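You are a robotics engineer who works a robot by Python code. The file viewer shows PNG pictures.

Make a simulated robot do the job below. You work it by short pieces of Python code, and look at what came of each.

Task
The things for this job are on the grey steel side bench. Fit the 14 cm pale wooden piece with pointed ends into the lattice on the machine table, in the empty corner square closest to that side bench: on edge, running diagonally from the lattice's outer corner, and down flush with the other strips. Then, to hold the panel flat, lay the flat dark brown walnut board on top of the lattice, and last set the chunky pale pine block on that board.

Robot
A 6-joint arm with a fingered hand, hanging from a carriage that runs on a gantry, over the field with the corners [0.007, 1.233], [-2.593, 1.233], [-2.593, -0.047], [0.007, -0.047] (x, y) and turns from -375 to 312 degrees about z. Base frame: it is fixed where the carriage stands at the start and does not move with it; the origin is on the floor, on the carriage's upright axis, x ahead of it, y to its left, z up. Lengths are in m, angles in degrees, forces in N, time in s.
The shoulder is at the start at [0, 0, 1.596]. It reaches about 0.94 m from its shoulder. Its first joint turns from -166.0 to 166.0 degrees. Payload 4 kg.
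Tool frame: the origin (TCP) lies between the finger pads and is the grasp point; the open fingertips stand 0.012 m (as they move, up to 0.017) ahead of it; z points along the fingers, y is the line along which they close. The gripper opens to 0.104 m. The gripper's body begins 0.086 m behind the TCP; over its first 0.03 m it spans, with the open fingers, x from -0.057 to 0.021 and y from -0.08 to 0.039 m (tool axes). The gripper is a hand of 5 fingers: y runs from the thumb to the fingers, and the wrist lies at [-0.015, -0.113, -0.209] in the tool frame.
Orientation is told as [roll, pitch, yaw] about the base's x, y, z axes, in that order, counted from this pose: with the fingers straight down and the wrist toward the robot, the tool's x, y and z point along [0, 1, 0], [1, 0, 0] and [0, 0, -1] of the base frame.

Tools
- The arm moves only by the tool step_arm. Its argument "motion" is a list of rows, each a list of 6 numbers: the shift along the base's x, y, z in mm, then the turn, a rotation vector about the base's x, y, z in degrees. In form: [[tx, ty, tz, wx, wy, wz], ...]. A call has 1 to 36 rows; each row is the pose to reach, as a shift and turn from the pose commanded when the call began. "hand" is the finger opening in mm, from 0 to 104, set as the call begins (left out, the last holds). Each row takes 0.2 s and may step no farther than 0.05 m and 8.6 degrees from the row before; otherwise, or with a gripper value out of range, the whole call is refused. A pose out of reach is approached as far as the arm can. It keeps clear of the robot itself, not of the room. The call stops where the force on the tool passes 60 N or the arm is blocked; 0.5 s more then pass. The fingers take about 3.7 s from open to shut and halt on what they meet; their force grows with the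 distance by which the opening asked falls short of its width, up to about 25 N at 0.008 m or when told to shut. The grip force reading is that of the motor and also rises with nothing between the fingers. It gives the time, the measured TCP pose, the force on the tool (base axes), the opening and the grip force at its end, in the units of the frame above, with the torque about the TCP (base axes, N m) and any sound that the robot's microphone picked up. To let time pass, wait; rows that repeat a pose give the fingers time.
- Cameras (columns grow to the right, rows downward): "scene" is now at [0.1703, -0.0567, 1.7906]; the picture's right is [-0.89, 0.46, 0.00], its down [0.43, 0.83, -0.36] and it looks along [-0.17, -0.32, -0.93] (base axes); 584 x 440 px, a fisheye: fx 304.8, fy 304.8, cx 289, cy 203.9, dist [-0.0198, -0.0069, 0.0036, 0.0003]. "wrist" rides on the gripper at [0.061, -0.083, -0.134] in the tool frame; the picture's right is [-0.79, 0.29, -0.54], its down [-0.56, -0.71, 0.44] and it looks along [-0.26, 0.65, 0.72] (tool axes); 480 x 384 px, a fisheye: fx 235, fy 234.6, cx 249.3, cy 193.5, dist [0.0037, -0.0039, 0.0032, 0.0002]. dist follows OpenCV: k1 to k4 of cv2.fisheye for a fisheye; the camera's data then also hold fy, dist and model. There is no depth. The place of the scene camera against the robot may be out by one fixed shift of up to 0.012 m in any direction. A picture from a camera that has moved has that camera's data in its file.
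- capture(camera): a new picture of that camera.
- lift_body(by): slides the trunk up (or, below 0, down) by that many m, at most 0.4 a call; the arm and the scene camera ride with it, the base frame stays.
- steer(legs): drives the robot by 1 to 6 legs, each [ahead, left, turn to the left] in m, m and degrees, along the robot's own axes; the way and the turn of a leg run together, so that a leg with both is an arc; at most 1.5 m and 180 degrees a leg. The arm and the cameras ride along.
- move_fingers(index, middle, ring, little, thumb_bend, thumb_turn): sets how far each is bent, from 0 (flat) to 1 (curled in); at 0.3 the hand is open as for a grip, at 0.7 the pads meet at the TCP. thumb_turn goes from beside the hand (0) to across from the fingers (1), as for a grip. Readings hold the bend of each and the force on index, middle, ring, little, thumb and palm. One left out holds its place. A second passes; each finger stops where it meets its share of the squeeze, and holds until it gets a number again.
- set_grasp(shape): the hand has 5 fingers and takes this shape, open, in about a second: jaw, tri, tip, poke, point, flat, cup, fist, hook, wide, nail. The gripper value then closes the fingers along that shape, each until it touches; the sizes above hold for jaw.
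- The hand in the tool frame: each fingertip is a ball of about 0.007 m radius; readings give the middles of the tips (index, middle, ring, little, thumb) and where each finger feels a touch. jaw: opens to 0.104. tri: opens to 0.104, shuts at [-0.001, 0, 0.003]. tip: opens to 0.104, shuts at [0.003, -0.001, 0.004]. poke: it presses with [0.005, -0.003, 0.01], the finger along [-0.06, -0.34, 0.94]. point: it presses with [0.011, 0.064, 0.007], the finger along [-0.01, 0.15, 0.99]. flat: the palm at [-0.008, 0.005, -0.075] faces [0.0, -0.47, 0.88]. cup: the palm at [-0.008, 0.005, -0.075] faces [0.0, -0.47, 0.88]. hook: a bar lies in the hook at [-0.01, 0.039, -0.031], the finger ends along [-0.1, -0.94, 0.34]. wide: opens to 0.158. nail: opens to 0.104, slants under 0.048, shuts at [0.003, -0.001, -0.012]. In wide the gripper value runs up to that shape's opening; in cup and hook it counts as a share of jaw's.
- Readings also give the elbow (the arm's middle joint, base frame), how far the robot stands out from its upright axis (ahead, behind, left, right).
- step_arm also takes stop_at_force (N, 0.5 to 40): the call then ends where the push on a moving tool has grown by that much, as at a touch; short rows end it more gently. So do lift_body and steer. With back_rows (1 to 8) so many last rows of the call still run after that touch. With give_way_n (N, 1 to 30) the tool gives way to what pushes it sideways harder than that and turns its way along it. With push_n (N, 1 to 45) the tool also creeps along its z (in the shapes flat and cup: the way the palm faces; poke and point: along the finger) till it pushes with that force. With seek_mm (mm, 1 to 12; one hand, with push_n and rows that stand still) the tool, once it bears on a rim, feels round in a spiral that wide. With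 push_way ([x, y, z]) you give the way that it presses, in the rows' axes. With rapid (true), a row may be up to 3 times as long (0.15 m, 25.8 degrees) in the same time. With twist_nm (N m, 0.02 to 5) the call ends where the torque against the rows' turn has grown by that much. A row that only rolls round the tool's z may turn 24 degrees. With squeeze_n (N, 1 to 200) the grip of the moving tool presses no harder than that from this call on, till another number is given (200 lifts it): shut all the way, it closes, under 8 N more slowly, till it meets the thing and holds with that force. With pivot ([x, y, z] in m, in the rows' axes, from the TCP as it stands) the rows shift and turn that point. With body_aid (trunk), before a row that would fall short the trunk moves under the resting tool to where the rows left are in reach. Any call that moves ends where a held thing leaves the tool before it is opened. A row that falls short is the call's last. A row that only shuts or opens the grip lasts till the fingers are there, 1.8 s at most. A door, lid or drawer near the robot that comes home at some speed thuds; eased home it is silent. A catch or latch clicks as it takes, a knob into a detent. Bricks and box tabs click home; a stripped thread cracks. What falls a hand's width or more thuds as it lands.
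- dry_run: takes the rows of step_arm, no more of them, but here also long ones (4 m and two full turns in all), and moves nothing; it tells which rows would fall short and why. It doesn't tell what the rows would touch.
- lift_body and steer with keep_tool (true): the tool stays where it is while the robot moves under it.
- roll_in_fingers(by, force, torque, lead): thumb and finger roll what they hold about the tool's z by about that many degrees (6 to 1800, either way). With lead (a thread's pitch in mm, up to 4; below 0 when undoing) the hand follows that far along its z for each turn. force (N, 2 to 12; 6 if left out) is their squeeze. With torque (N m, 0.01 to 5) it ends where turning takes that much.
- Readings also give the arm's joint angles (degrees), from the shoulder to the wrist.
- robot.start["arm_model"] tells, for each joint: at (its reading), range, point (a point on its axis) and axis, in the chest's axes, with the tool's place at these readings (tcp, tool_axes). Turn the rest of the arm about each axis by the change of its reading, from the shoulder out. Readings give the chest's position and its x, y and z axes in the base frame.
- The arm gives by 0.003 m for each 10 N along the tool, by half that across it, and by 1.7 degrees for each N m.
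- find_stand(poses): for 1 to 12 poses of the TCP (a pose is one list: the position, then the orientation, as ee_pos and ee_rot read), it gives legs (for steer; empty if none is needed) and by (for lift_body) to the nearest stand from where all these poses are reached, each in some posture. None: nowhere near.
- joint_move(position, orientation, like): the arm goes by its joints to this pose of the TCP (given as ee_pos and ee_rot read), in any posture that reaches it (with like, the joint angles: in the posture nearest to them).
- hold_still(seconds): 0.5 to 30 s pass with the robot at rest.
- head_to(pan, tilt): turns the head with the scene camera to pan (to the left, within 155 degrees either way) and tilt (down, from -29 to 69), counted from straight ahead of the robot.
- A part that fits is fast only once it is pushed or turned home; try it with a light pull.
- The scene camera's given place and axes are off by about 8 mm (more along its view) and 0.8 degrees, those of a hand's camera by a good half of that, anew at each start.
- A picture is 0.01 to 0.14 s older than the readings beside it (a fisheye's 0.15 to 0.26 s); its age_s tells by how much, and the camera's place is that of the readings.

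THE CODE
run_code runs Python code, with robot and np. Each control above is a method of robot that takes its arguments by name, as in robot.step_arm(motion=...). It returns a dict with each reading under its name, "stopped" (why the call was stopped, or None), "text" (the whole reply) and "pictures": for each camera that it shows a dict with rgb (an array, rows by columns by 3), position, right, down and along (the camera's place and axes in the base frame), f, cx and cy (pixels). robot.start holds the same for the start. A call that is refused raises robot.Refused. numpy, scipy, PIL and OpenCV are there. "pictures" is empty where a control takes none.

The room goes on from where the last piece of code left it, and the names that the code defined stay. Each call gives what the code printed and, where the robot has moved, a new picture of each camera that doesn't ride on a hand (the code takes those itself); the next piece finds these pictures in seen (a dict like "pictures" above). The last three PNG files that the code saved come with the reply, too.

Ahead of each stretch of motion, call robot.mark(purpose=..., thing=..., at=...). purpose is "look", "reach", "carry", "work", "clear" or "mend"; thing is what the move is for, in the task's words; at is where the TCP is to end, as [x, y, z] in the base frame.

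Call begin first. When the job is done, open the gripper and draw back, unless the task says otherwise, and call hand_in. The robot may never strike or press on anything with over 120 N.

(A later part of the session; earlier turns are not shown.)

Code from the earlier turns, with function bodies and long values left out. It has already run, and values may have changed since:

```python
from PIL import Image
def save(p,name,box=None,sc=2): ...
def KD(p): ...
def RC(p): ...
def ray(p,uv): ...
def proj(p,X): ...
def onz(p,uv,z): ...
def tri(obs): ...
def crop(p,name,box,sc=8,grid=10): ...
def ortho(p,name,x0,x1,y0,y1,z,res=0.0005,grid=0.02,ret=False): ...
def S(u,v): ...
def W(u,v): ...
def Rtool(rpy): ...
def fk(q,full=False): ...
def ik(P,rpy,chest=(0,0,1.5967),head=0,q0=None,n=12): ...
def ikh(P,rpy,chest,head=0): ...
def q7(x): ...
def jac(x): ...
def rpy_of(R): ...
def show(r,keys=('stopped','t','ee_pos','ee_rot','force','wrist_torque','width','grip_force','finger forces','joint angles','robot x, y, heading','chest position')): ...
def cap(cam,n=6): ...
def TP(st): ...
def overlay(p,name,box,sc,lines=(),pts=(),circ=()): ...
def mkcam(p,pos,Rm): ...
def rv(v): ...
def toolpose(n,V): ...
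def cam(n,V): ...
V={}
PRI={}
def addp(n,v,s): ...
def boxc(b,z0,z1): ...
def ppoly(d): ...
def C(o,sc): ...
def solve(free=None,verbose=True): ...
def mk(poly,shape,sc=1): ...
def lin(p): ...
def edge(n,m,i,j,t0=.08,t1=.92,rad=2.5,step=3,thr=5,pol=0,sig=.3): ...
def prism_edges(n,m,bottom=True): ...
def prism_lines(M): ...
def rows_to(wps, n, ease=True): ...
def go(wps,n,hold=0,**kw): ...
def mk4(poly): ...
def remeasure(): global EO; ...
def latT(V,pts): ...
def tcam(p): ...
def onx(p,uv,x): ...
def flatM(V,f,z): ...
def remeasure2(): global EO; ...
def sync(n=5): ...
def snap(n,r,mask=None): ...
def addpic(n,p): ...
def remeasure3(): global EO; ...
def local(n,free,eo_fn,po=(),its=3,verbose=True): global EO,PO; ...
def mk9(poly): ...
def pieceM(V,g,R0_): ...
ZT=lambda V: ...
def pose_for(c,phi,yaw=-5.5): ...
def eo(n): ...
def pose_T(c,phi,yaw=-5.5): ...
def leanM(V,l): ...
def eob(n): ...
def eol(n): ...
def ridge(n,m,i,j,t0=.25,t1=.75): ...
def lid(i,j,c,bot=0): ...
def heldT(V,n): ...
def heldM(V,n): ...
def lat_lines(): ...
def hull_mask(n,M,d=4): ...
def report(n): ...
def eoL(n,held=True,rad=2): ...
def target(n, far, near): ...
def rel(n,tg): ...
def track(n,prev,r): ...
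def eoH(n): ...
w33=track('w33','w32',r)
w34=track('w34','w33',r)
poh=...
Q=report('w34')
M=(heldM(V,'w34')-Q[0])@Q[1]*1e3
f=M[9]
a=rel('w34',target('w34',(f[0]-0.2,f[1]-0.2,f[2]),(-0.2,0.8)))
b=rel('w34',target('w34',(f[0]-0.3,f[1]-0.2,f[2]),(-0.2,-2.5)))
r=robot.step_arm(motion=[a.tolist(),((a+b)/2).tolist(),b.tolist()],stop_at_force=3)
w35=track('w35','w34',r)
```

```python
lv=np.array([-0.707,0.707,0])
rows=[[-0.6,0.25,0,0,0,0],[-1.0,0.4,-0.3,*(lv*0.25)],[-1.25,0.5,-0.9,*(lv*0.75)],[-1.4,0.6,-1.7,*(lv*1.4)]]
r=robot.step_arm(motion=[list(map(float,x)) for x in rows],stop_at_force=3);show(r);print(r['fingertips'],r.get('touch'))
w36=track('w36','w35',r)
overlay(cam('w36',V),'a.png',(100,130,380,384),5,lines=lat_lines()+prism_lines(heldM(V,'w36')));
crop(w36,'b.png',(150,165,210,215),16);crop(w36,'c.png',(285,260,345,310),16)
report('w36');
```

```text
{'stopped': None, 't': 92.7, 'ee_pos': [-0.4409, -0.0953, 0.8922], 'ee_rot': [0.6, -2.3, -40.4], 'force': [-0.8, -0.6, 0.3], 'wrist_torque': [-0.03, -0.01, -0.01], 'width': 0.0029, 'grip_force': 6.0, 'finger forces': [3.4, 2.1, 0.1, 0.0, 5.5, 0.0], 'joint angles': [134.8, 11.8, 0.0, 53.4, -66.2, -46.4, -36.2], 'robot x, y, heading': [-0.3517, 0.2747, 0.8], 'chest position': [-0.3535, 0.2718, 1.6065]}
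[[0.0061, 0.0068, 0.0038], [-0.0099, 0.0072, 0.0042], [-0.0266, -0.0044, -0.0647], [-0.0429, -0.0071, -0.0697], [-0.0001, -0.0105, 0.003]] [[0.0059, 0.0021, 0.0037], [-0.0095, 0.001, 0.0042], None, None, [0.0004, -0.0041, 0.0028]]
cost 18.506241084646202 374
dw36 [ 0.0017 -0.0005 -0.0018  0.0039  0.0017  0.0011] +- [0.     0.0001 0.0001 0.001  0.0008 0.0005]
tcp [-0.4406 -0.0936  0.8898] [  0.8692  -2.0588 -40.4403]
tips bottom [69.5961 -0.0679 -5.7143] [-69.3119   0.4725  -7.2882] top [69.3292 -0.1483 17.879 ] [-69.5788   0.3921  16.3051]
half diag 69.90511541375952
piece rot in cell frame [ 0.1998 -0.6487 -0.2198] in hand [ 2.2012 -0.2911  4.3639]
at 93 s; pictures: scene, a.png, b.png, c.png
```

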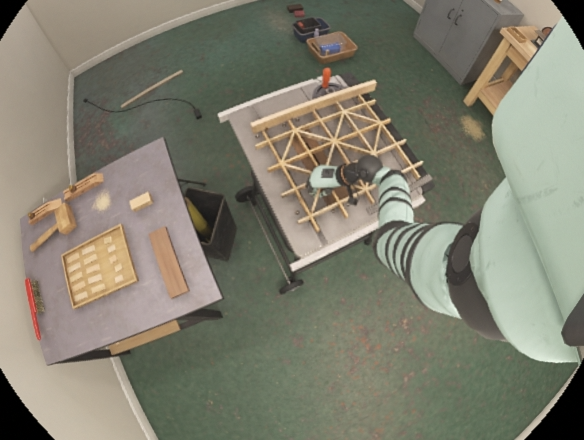

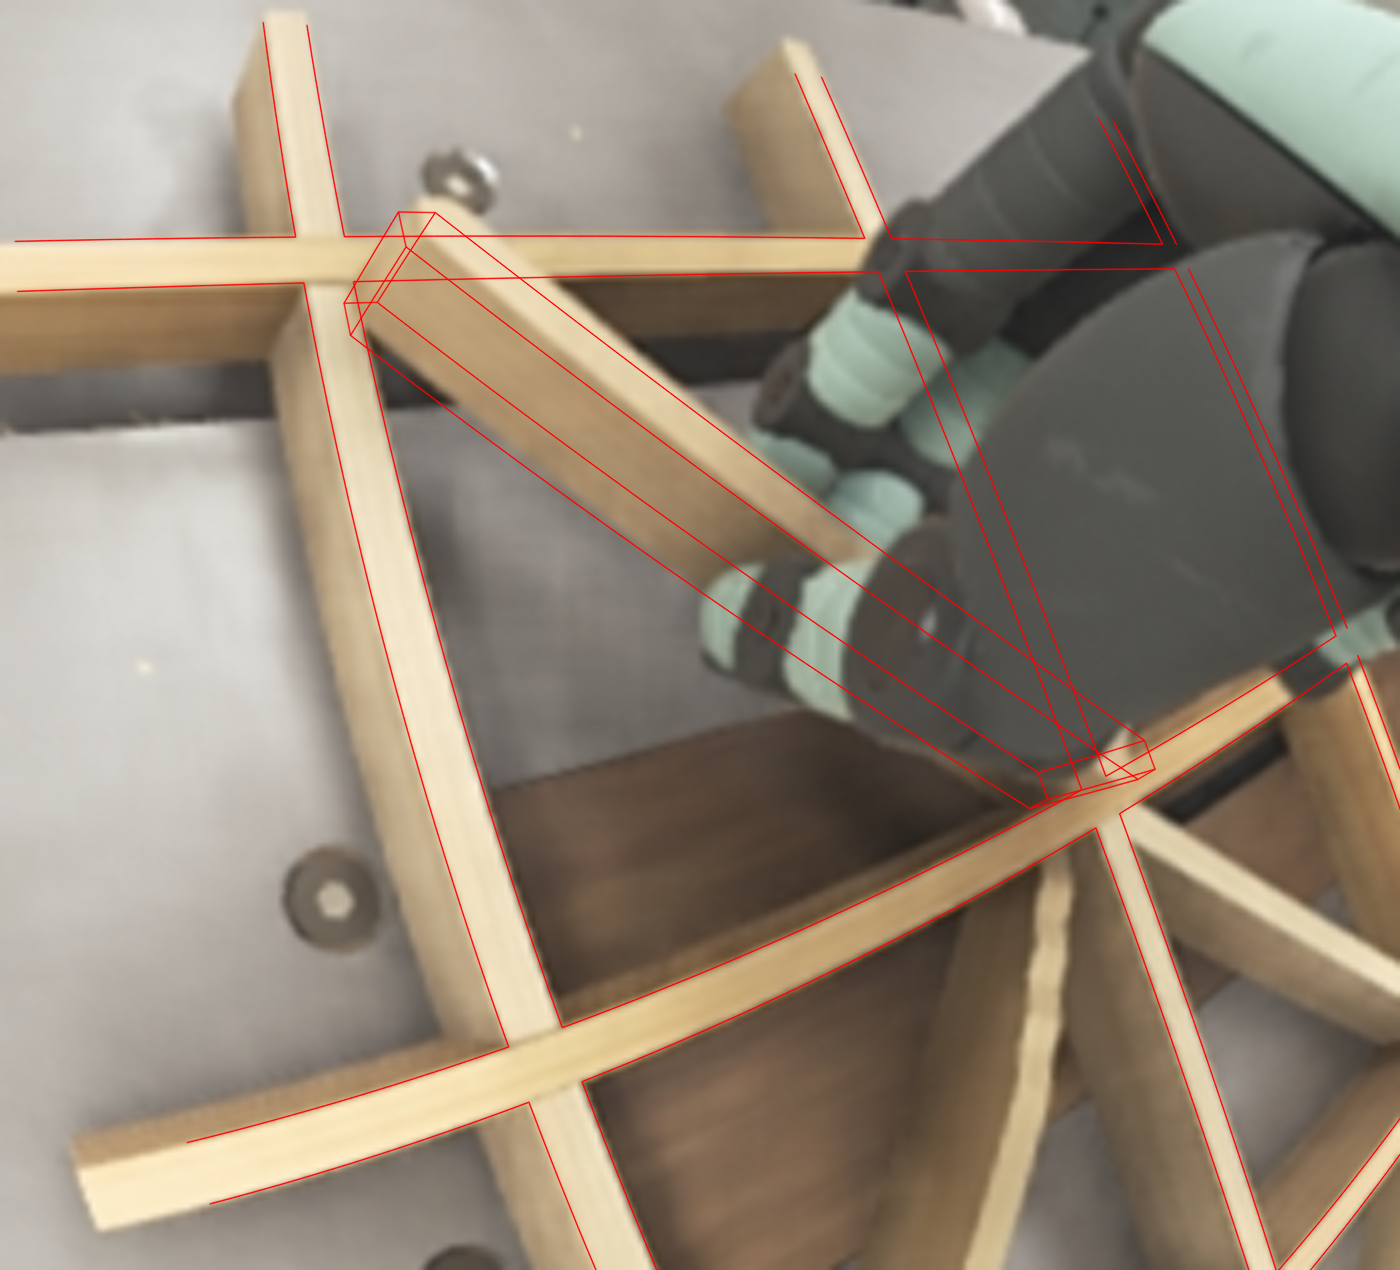

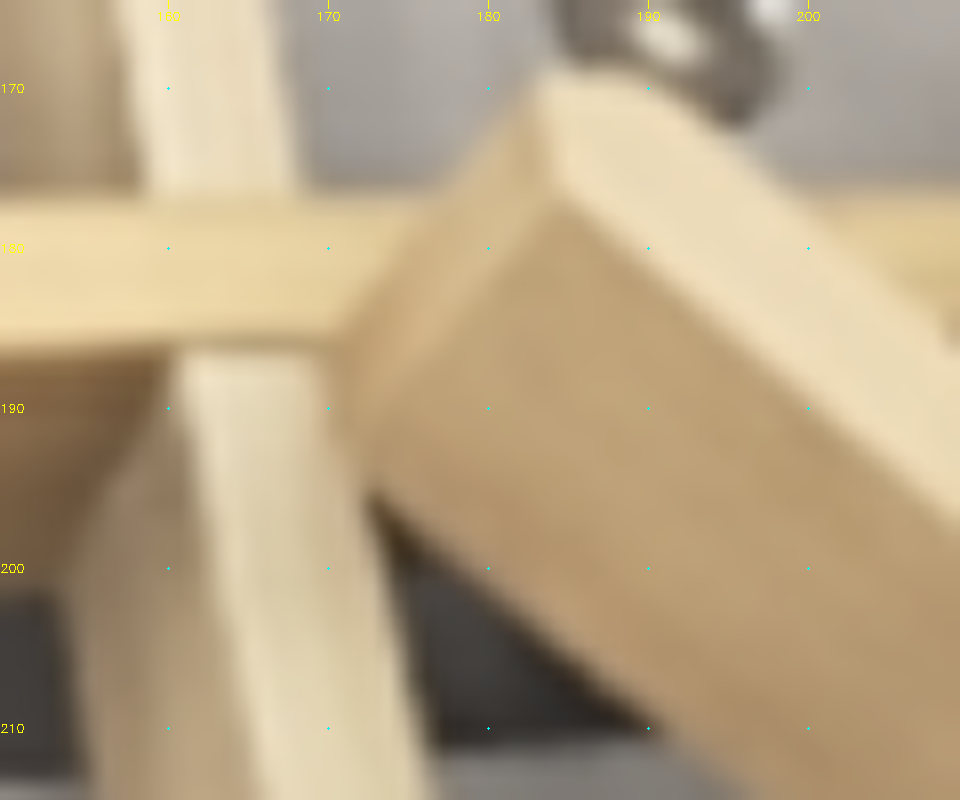

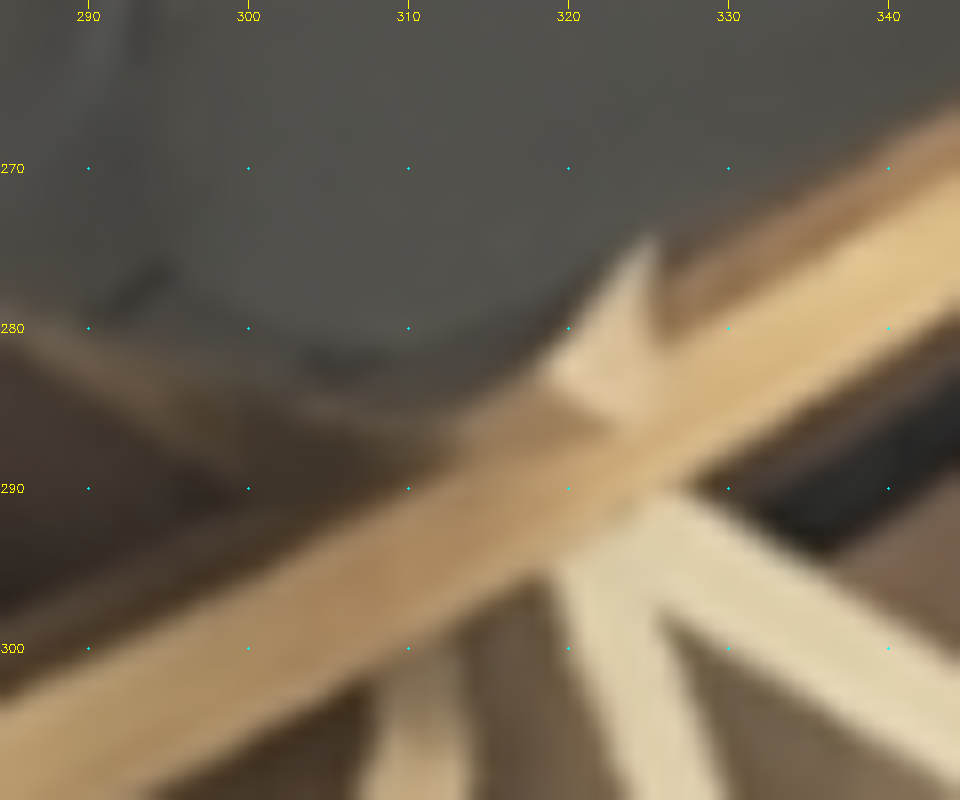

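```python
def enh(p,lo=120,hi=245): return p|{'rgb':np.clip((p['f32']-[lo+40,lo+10,lo-20])/(hi-lo-30)*255,0,255).astype(np.uint8)}
poh=[('w36','held',i,np.array(uv),s) for i,uv,s in[(0,(182.8,169),.6),(1,(184.4,176.6),.6),(3,(327.2,284),1),(2,(323.3,286.4),.6)]]
PRI['hw36']=(V['hw36'].copy(),np.array([.002,.002,.001,.05,.1,.05]))
local('w36',['hw36'],lambda:eoH('w36'),po=poh);report('w36')
c=enh(cam('w36',V))
a=overlay(c,None,(155,165,195,215),18);b=overlay(c,None,(155,165,195,215),18,lines=lat_lines()+prism_lines(heldM(V,'w36')))
Image.fromarray(np.hstack([a,b])).save('a.png')
print(np.round(w36['f32'][184:200,166:177,2]).astype(int))
```

```text
cost 1.8668680119702075 78
hw36 [-0.0007 -0.0015  0.0019  0.0359  0.069   0.0661] +- [0.0001 0.0004 0.0006 0.0091 0.0099 0.0076]
tcp [-0.4406 -0.0936  0.8898] [  0.8692  -2.0588 -40.4403]
tips bottom [70.0973  0.7858 -0.2137] [-68.313   -0.2243 -12.0398] top [68.0901  0.6965 23.2954] [-70.3201  -0.3136  11.4694]
half diag 69.90511541375952
piece rot in cell frame [ 0.2021 -4.8817  0.4274] in hand [2.0547 3.9511 3.7888]
[[160 159 158 157 153 141 127 120 122 129 136]
 [146 145 145 144 139 127 116 118 123 130 136]
 [123 124 122 119 116 112 113 118 124 131 133]
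 [161 158 151 136 119 112 114 120 126 129 126]
 [182 177 168 150 127 114 116 122 125 124 121]
 [182 178 170 156 132 116 117 121 122 119 119]
 [181 176 169 158 133 116 117 119 116 117 118]
 [179 175 168 156 133 116 116 115 112 114 116]
 [179 174 167 156 137 123 116 112 111 112 113]
 [176 172 165 155 143 130 118 111 112 112 112]
 [174 171 164 155 147 136 120 109 113 113 112]
 [174 171 164 156 150 141 119  95 107 113 112]
 [172 170 164 156 150 146 115  65  84 106 112]
 [170 168 163 154 151 149 124  66  50  78 101]
 [169 168 163 155 150 149 135  88  39  48  77]
 [169 168 164 157 151 151 143 109  48  34  55]]
at 93 s; pictures: a.png
```

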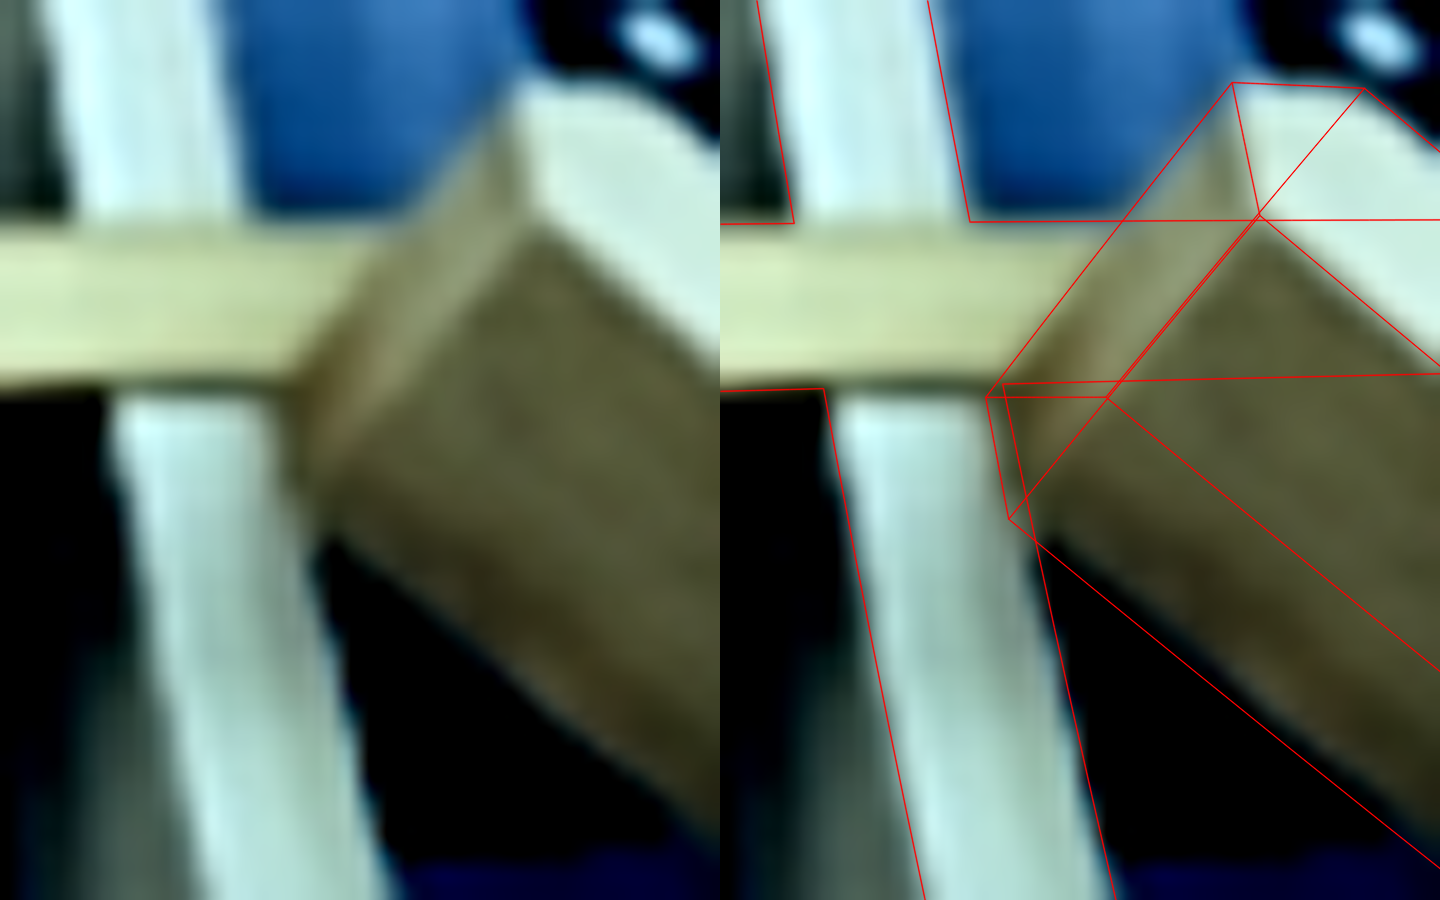

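```python
rows=[[0,-0.2*k,0.75*k,*(lv*0.7*k)] for k in (1,2,3,4)]
r=robot.step_arm(motion=[list(map(float,x)) for x in rows],stop_at_force=3);show(r);print(r['fingertips'],r.get('touch'))
def look(n,prev,r):
    w=track(n,prev,r);PRI['h'+n]=(V['h'+n].copy(),np.array([.001,.001,.0006,.05,.1,.05]))
    report(n)
    local(n,['h'+n],lambda:eoH(n),its=4);report(n)
    c=enh(cam(n,V))
    a=overlay(c,None,(155,160,195,210),18);b=overlay(c,None,(155,160,195,210),18,lines=lat_lines()+prism_lines(heldM(V,n)))
    Image.fromarray(np.hstack([a,b])).save('b.png')
    overlay(cam(n,V),'a.png',(140,150,360,320),5,lines=lat_lines()+prism_lines(heldM(V,n)));
    return w
w37=look('w37','w36',r)
```

```text
{'stopped': None, 't': 94.0, 'ee_pos': [-0.4408, -0.0939, 0.8936], 'ee_rot': [-1.8, -1.8, -40.3], 'force': [0.2, -0.2, -0.1], 'wrist_torque': [0.06, 0.01, 0.01], 'width': 0.0029, 'grip_force': 5.8, 'finger forces': [3.6, 1.7, 0.0, 0.0, 5.6, 0.0], 'joint angles': [134.4, 9.5, 0.0, 57.5, -65.1, -46.2, -37.2], 'robot x, y, heading': [-0.3517, 0.2747, 0.8], 'chest position': [-0.3536, 0.2718, 1.6065]}
[[0.0061, 0.0068, 0.0038], [-0.0099, 0.0072, 0.0042], [-0.0266, -0.0044, -0.0647], [-0.0429, -0.0071, -0.0697], [-0.0001, -0.0105, 0.003]] [[0.0061, 0.0025, 0.0028], [-0.0098, 0.0011, 0.0043], None, None, [0.0003, -0.005, 0.0035]]
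cost 21.242280361072645 370
dw37 [ 0.0023  0.0013 -0.0007 -0.0003  0.0027  0.0006] +- [0.     0.0001 0.0001 0.001  0.0008 0.0006]
tcp [-0.4404 -0.0936  0.8912] [ -1.9438  -1.8094 -40.3257]
tips bottom [69.778   0.6532 -2.1774] [-69.0464  -0.404   -7.1748] top [68.9307  0.5453 21.401 ] [-69.8936  -0.5119  16.4036]
half diag 69.90511541375952
piece rot in cell frame [ 0.2575 -2.0598  0.44  ] in hand [2.0547 3.9511 3.7888]
cost 1.6306490992115188 68
hw37 [-0.0007 -0.0017  0.0018  0.0411  0.1121  0.0534] +- [0.0001 0.0004 0.0005 0.0093 0.0174 0.0133]
tcp [-0.4404 -0.0936  0.8912] [ -1.9438  -1.8094 -40.3257]
tips bottom [70.1519  1.8084  0.8303] [-68.3065  -1.0432 -10.1006] top [68.3017  1.5193 24.3497] [-70.1567  -1.3322  13.4188]
half diag 69.90511541375952
piece rot in cell frame [ 0.6586 -4.5057  1.2023] in hand [2.3528 6.4224 3.0587]
at 94 s; pictures: scene, b.png, a.png
```

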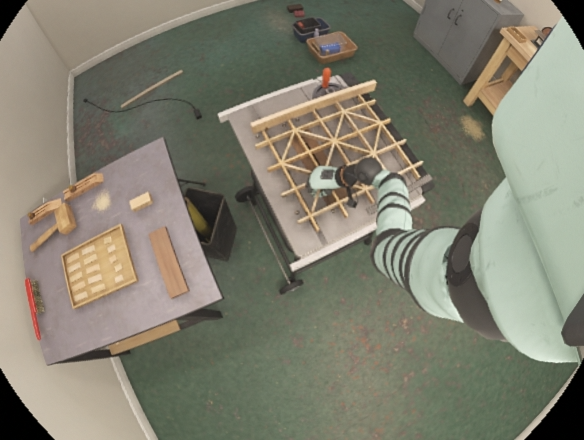

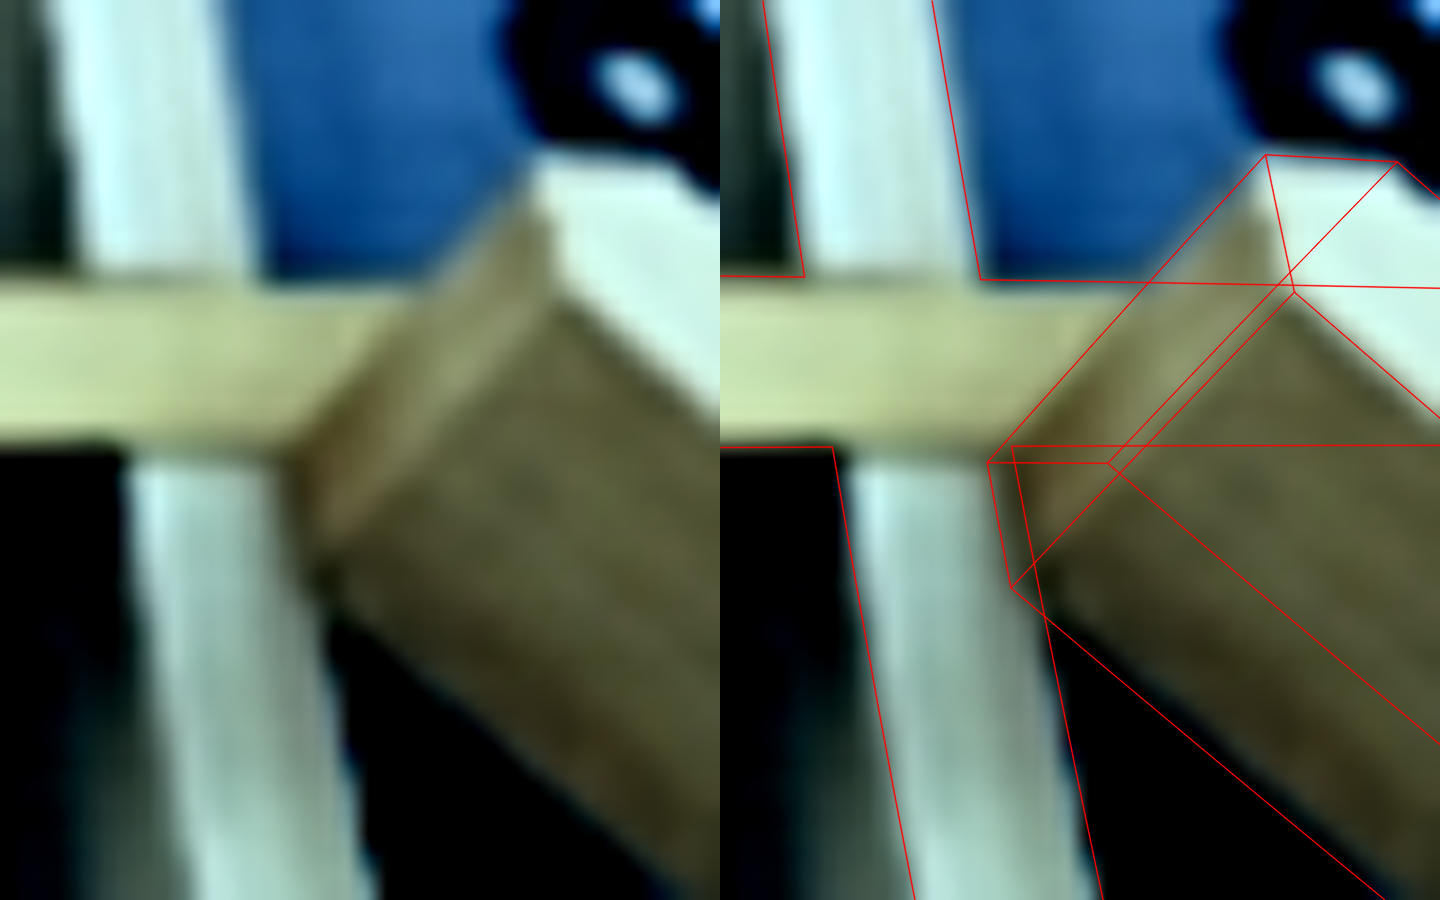

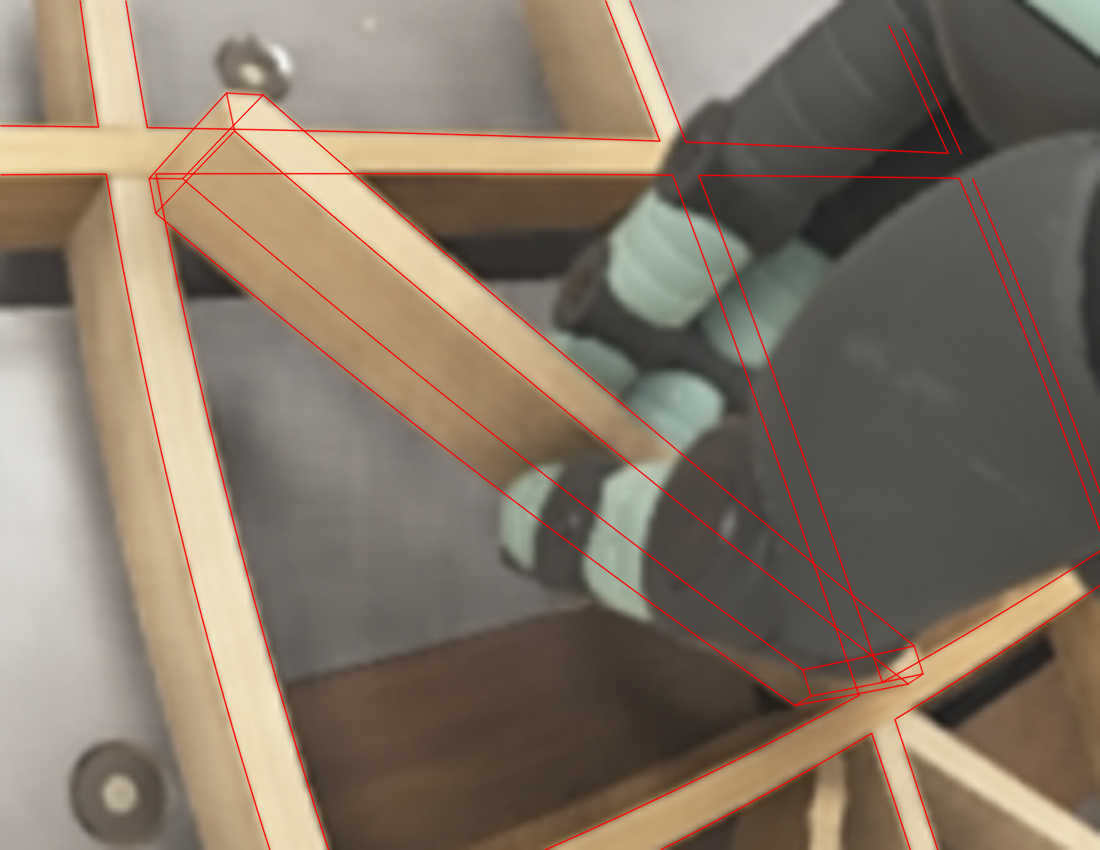

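```python
rows=[[-0.15*k,-0.4*k,0.5*k,*(lv*0.5*k)] for k in (1,2,3,4)]
r=robot.step_arm(motion=[list(map(float,x)) for x in rows],stop_at_force=4);show(r);print(r['fingertips'],r.get('touch'))
w38=look('w38','w37',r)
```

```text
{'stopped': None, 't': 95.1, 'ee_pos': [-0.4411, -0.0962, 0.895], 'ee_rot': [-3.7, -1.8, -40.3], 'force': [0.9, 1.7, -0.5], 'wrist_torque': [-0.01, -0.01, -0.02], 'width': 0.0029, 'grip_force': 6.6, 'finger forces': [3.5, 1.7, 0.0, 0.0, 5.5, 0.0], 'joint angles': [134.3, 8.0, 0.0, 60.3, -64.4, -45.8, -38.0], 'robot x, y, heading': [-0.3517, 0.2748, 0.8], 'chest position': [-0.3535, 0.2718, 1.6065]}
[[0.0061, 0.0068, 0.0038], [-0.0099, 0.0072, 0.0042], [-0.0266, -0.0044, -0.0647], [-0.0429, -0.0071, -0.0697], [-0.0001, -0.0105, 0.003]] [[0.0064, 0.0019, 0.0031], [-0.0104, 0.0011, 0.0042], None, None, [-0.0003, -0.005, 0.0027]]
cost 20.808042604022603 369
dw38 [ 0.0015  0.0016 -0.0019  0.0006  0.0018  0.0015] +- [0.0001 0.0001 0.0001 0.001  0.0008 0.0006]
tcp [-0.4404 -0.0943  0.8933] [ -3.8282  -1.7739 -40.2163]
tips bottom [69.3865  1.3541  0.6314] [-69.3585  -1.6306  -5.7391] top [68.3087  1.106  24.2004] [-70.4363  -1.8787  17.8298]
half diag 69.90511541375952
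piece rot in cell frame [ 0.5749 -2.6235  1.2456] in hand [2.3528 6.4224 3.0587]
cost 2.7861508337788345 69
hw38 [-0.0004 -0.0017  0.0019  0.0375  0.1281  0.0604] +- [0.0001 0.0004 0.0005 0.0095 0.018  0.0138]
tcp [-0.4404 -0.0943  0.8933] [ -3.8282  -1.7739 -40.2163]
tips bottom [69.7387  0.9593  1.726 ] [-68.9018  -1.1052  -6.8879] top [68.2772  0.7872 25.275 ] [-70.3633  -1.2773  16.6611]
half diag 69.90511541375952
piece rot in cell frame [ 0.3921 -3.5533  0.8651] in hand [2.1479 7.3387 3.4604]
at 95 s; pictures: scene, b.png, a.png
```

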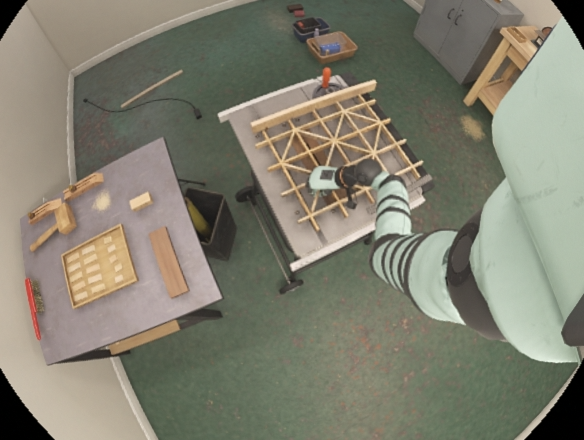

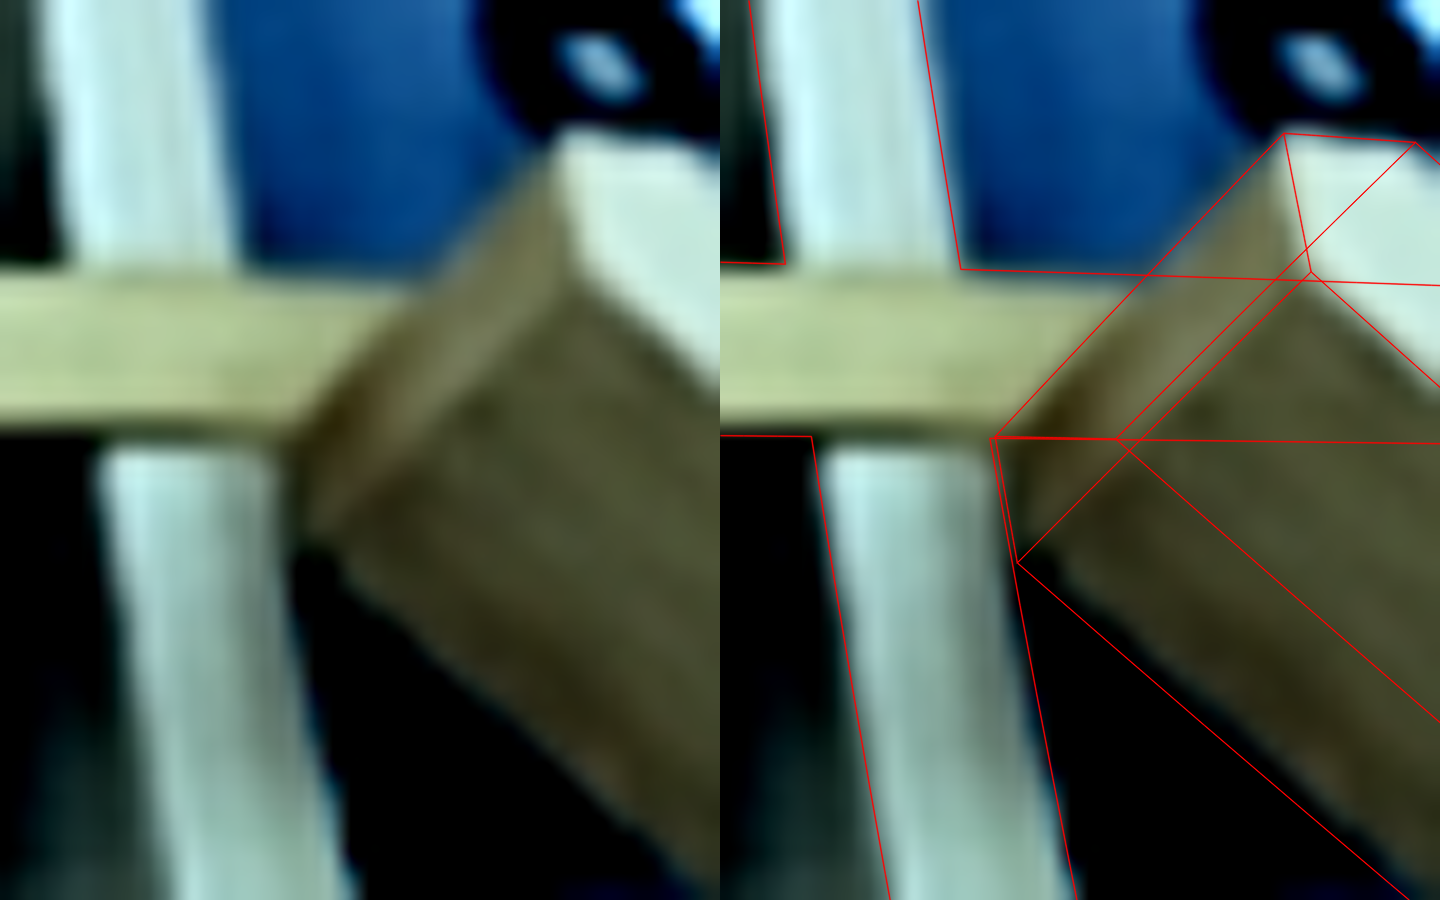

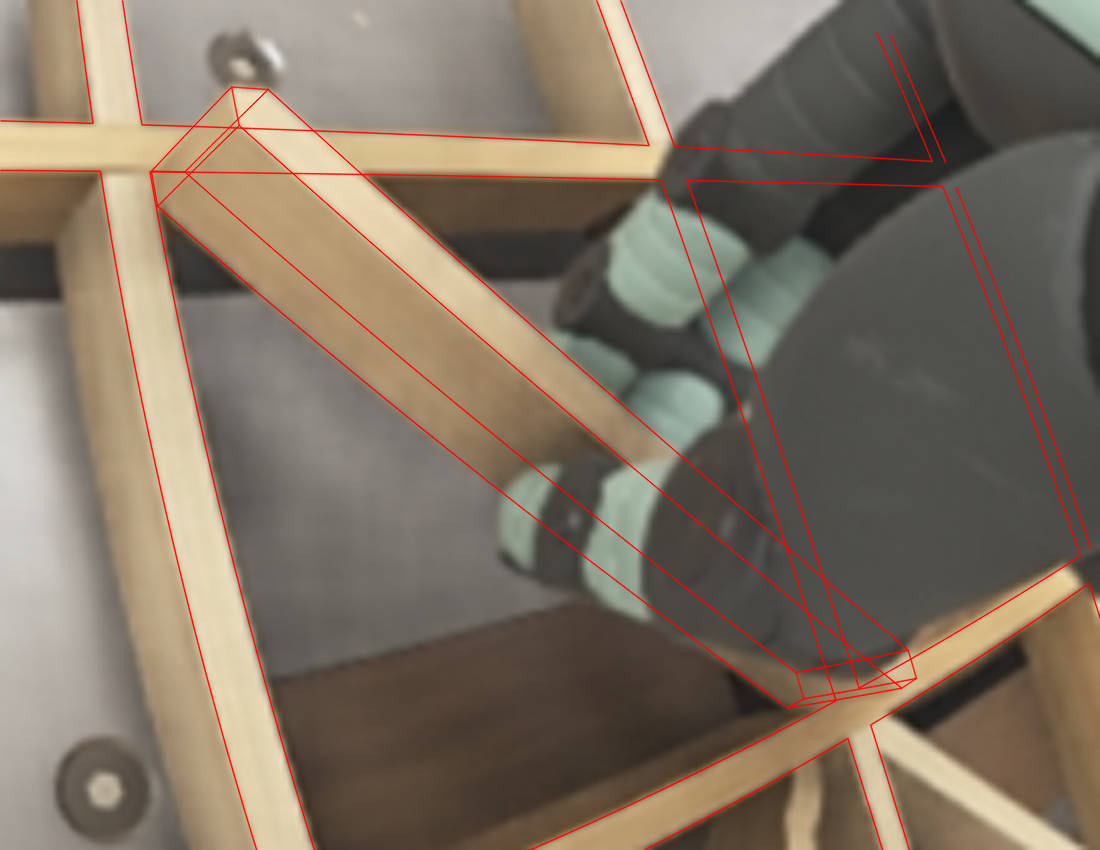

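```python
rows=[[-0.12*k,-0.05*k,-1.0*k,0,0,0] for k in (1,2,3,4)]
r=robot.step_arm(motion=rows,stop_at_force=4);show(r);print(r['fingertips'],r.get('touch'))
w39=look('w39','w38',r)
```

```text
{'stopped': None, 't': 96.3, 'ee_pos': [-0.4412, -0.0961, 0.8931], 'ee_rot': [-3.7, -1.8, -40.4], 'force': [1.8, 1.3, 2.9], 'wrist_torque': [0.03, 0.0, -0.01], 'width': 0.0023, 'grip_force': 6.1, 'finger forces': [3.6, 2.6, 0.0, 0.1, 6.3, 0.0], 'joint angles': [134.3, 8.3, 0.0, 59.2, -63.8, -45.5, -38.9], 'robot x, y, heading': [-0.3517, 0.2748, 0.8], 'chest position': [-0.3535, 0.2718, 1.6066]}
[[0.0061, 0.0068, 0.0038], [-0.0097, 0.0065, 0.0042], [-0.0266, -0.0044, -0.0647], [-0.0429, -0.0071, -0.0697], [-0.0011, -0.0106, 0.0032]] [[0.0058, 0.002, 0.0033], [-0.0102, 0.0014, 0.0031], None, None, [-0.0012, -0.0053, 0.0043]]
cost 21.687516511807328 371
dw39 [ 0.0019  0.0022 -0.0016 -0.0007  0.0035  0.0026] +- [0.     0.0001 0.0001 0.0009 0.0008 0.0005]
tcp [-0.4405 -0.0937  0.8912] [ -3.8632  -1.7017 -40.138 ]
tips bottom [70.086   1.6325 -0.4506] [-68.5534  -0.614   -8.9701] top [68.6414  1.429  23.1006] [-69.998   -0.8175  14.5812]
half diag 69.90511541375952
piece rot in cell frame [ 0.464  -3.5131  0.9401] in hand [2.1479 7.3387 3.4604]
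cost 1.3861024916425193 67
hw39 [-0.0007 -0.0016  0.0017  0.0456  0.1306  0.0639] +- [0.0001 0.0004 0.0005 0.0094 0.0163 0.0129]
tcp [-0.4405 -0.0937  0.8912] [ -3.8632  -1.7017 -40.138 ]
tips bottom [69.8781  1.3105 -0.118 ] [-68.7488  -0.3781  -8.9621] top [68.3801  0.9184 23.4276] [-70.2468  -0.7702  14.5834]
half diag 69.90511541375952
piece rot in cell frame [ 0.9282 -3.6453  0.7252] in hand [2.6139 7.4852 3.6619]
at 96 s; pictures: scene, b.png, a.png
```

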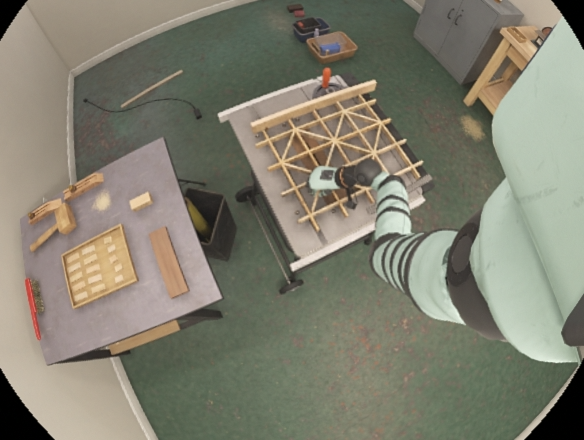

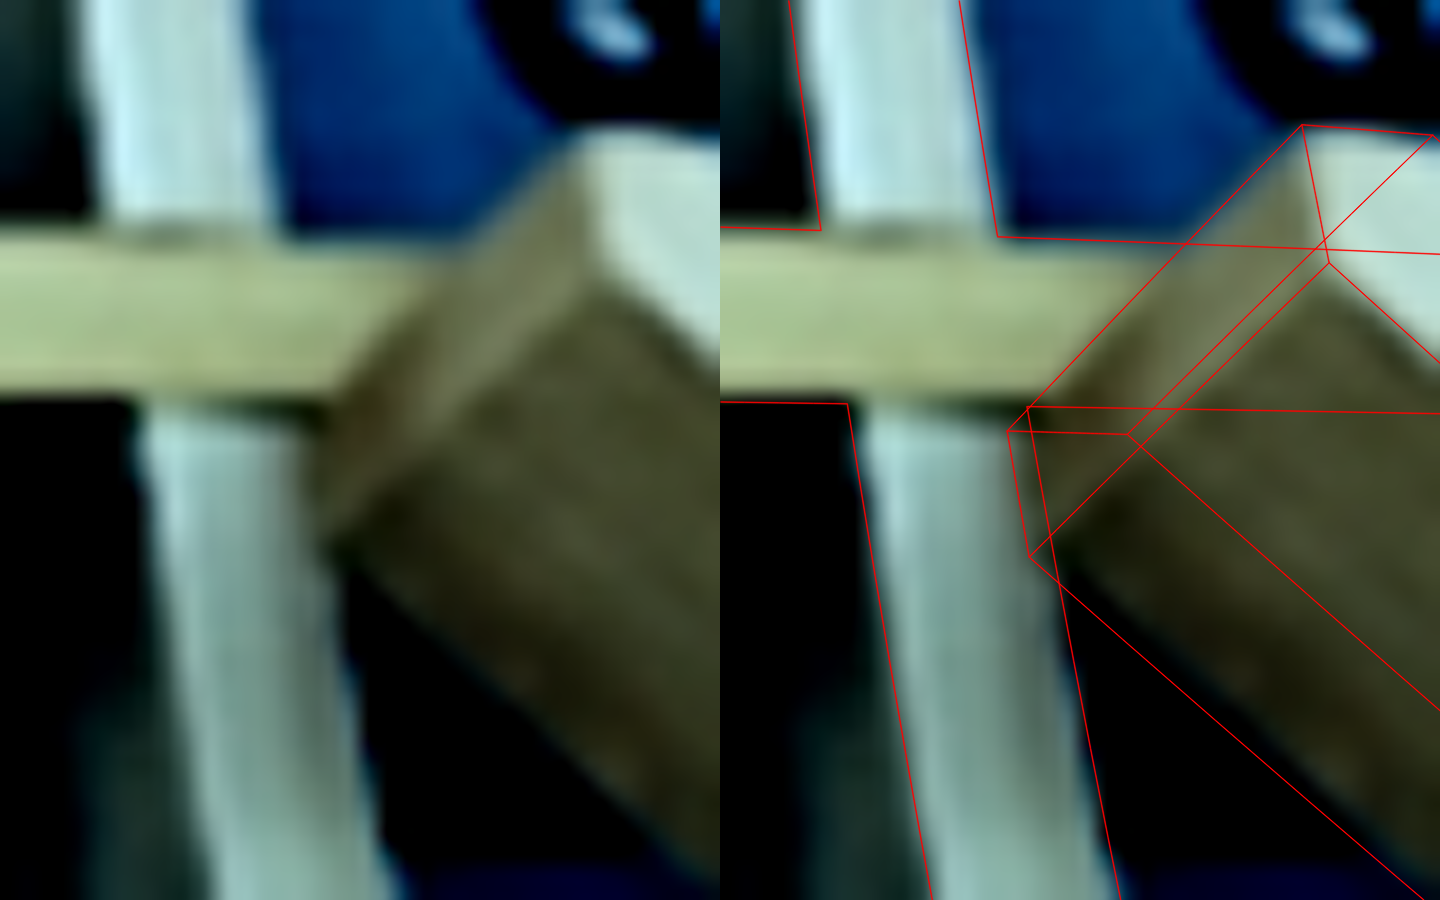

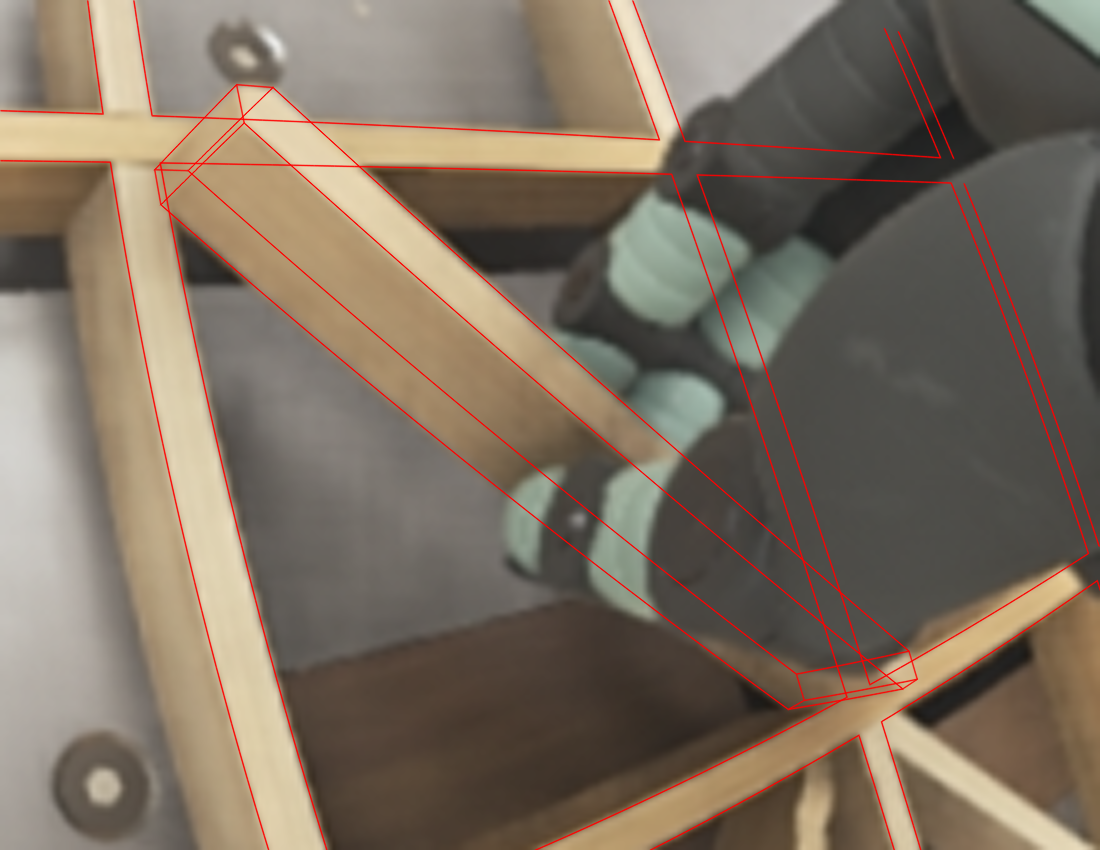

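```python
rows=[[0.2*k,-0.33*k,0,0,0,-0.06*k] for k in (1,2,3,4)]
r=robot.step_arm(motion=rows,stop_at_force=5);show(r);print(r['fingertips'],r.get('touch'),r['text'][-80:])
w40=look('w40','w39',r)
```

```text
{'stopped': None, 't': 97.3, 'ee_pos': [-0.4395, -0.0977, 0.892], 'ee_rot': [-3.8, -1.8, -40.4], 'force': [0.6, 0.2, 0.4], 'wrist_torque': [-0.02, 0.01, 0.01], 'width': 0.0042, 'grip_force': 6.6, 'finger forces': [2.9, 2.5, 0.1, 0.1, 5.6, 0.0], 'joint angles': [134.1, 8.4, 0.0, 59.0, -63.3, -45.3, -39.2], 'robot x, y, heading': [-0.3517, 0.2747, 0.8], 'chest position': [-0.3535, 0.2718, 1.6065]}
[[0.0069, 0.0077, 0.003], [-0.0097, 0.0065, 0.0042], [-0.0266, -0.0044, -0.0647], [-0.0429, -0.0071, -0.0697], [-0.0011, -0.0106, 0.0032]] [[0.0062, 0.0019, 0.0024], [-0.0097, 0.0012, 0.0035], None, None, [-0.001, -0.0058, 0.0033]] , [-0.0108, 0.9999, 0.0001], [0.0, -0.0001, 1.0]]
head pan, tilt: [-117.6, 68.8]
cost 22.91560168398112 369
dw40 [ 0.001   0.003   0.0006 -0.0006  0.0036  0.0042] +- [0.     0.0001 0.0001 0.0009 0.0008 0.0006]
tcp [-0.44   -0.0946  0.8903] [ -3.8815  -1.7218 -40.0528]
tips bottom [69.5336  0.375  -0.9667] [-69.1057  -1.512   -9.769 ] top [68.0428 -0.0086 22.5783] [-70.5964  -1.8956  13.776 ]
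half diag 69.90511541375952
piece rot in cell frame [ 0.9095 -3.6278  0.8104] in hand [2.6139 7.4852 3.6619]
cost 1.6407555461871646 68
hw40 [-0.0004 -0.0014  0.0015  0.0441  0.1317  0.0775] +- [0.0001 0.0004 0.0005 0.0097 0.0171 0.0135]
tcp [-0.44   -0.0946  0.8903] [ -3.8815  -1.7218 -40.0528]
tips bottom [69.8606 -0.774  -0.6787] [-68.7808  -0.8004  -9.6513] top [68.3358 -1.1025 22.8649] [-70.3056  -1.1289  13.8923]
half diag 69.90511541375952
piece rot in cell frame [ 0.8002 -3.7042  0.0395] in hand [2.5276 7.5455 4.4376]
at 97 s; pictures: scene, b.png, a.png
```

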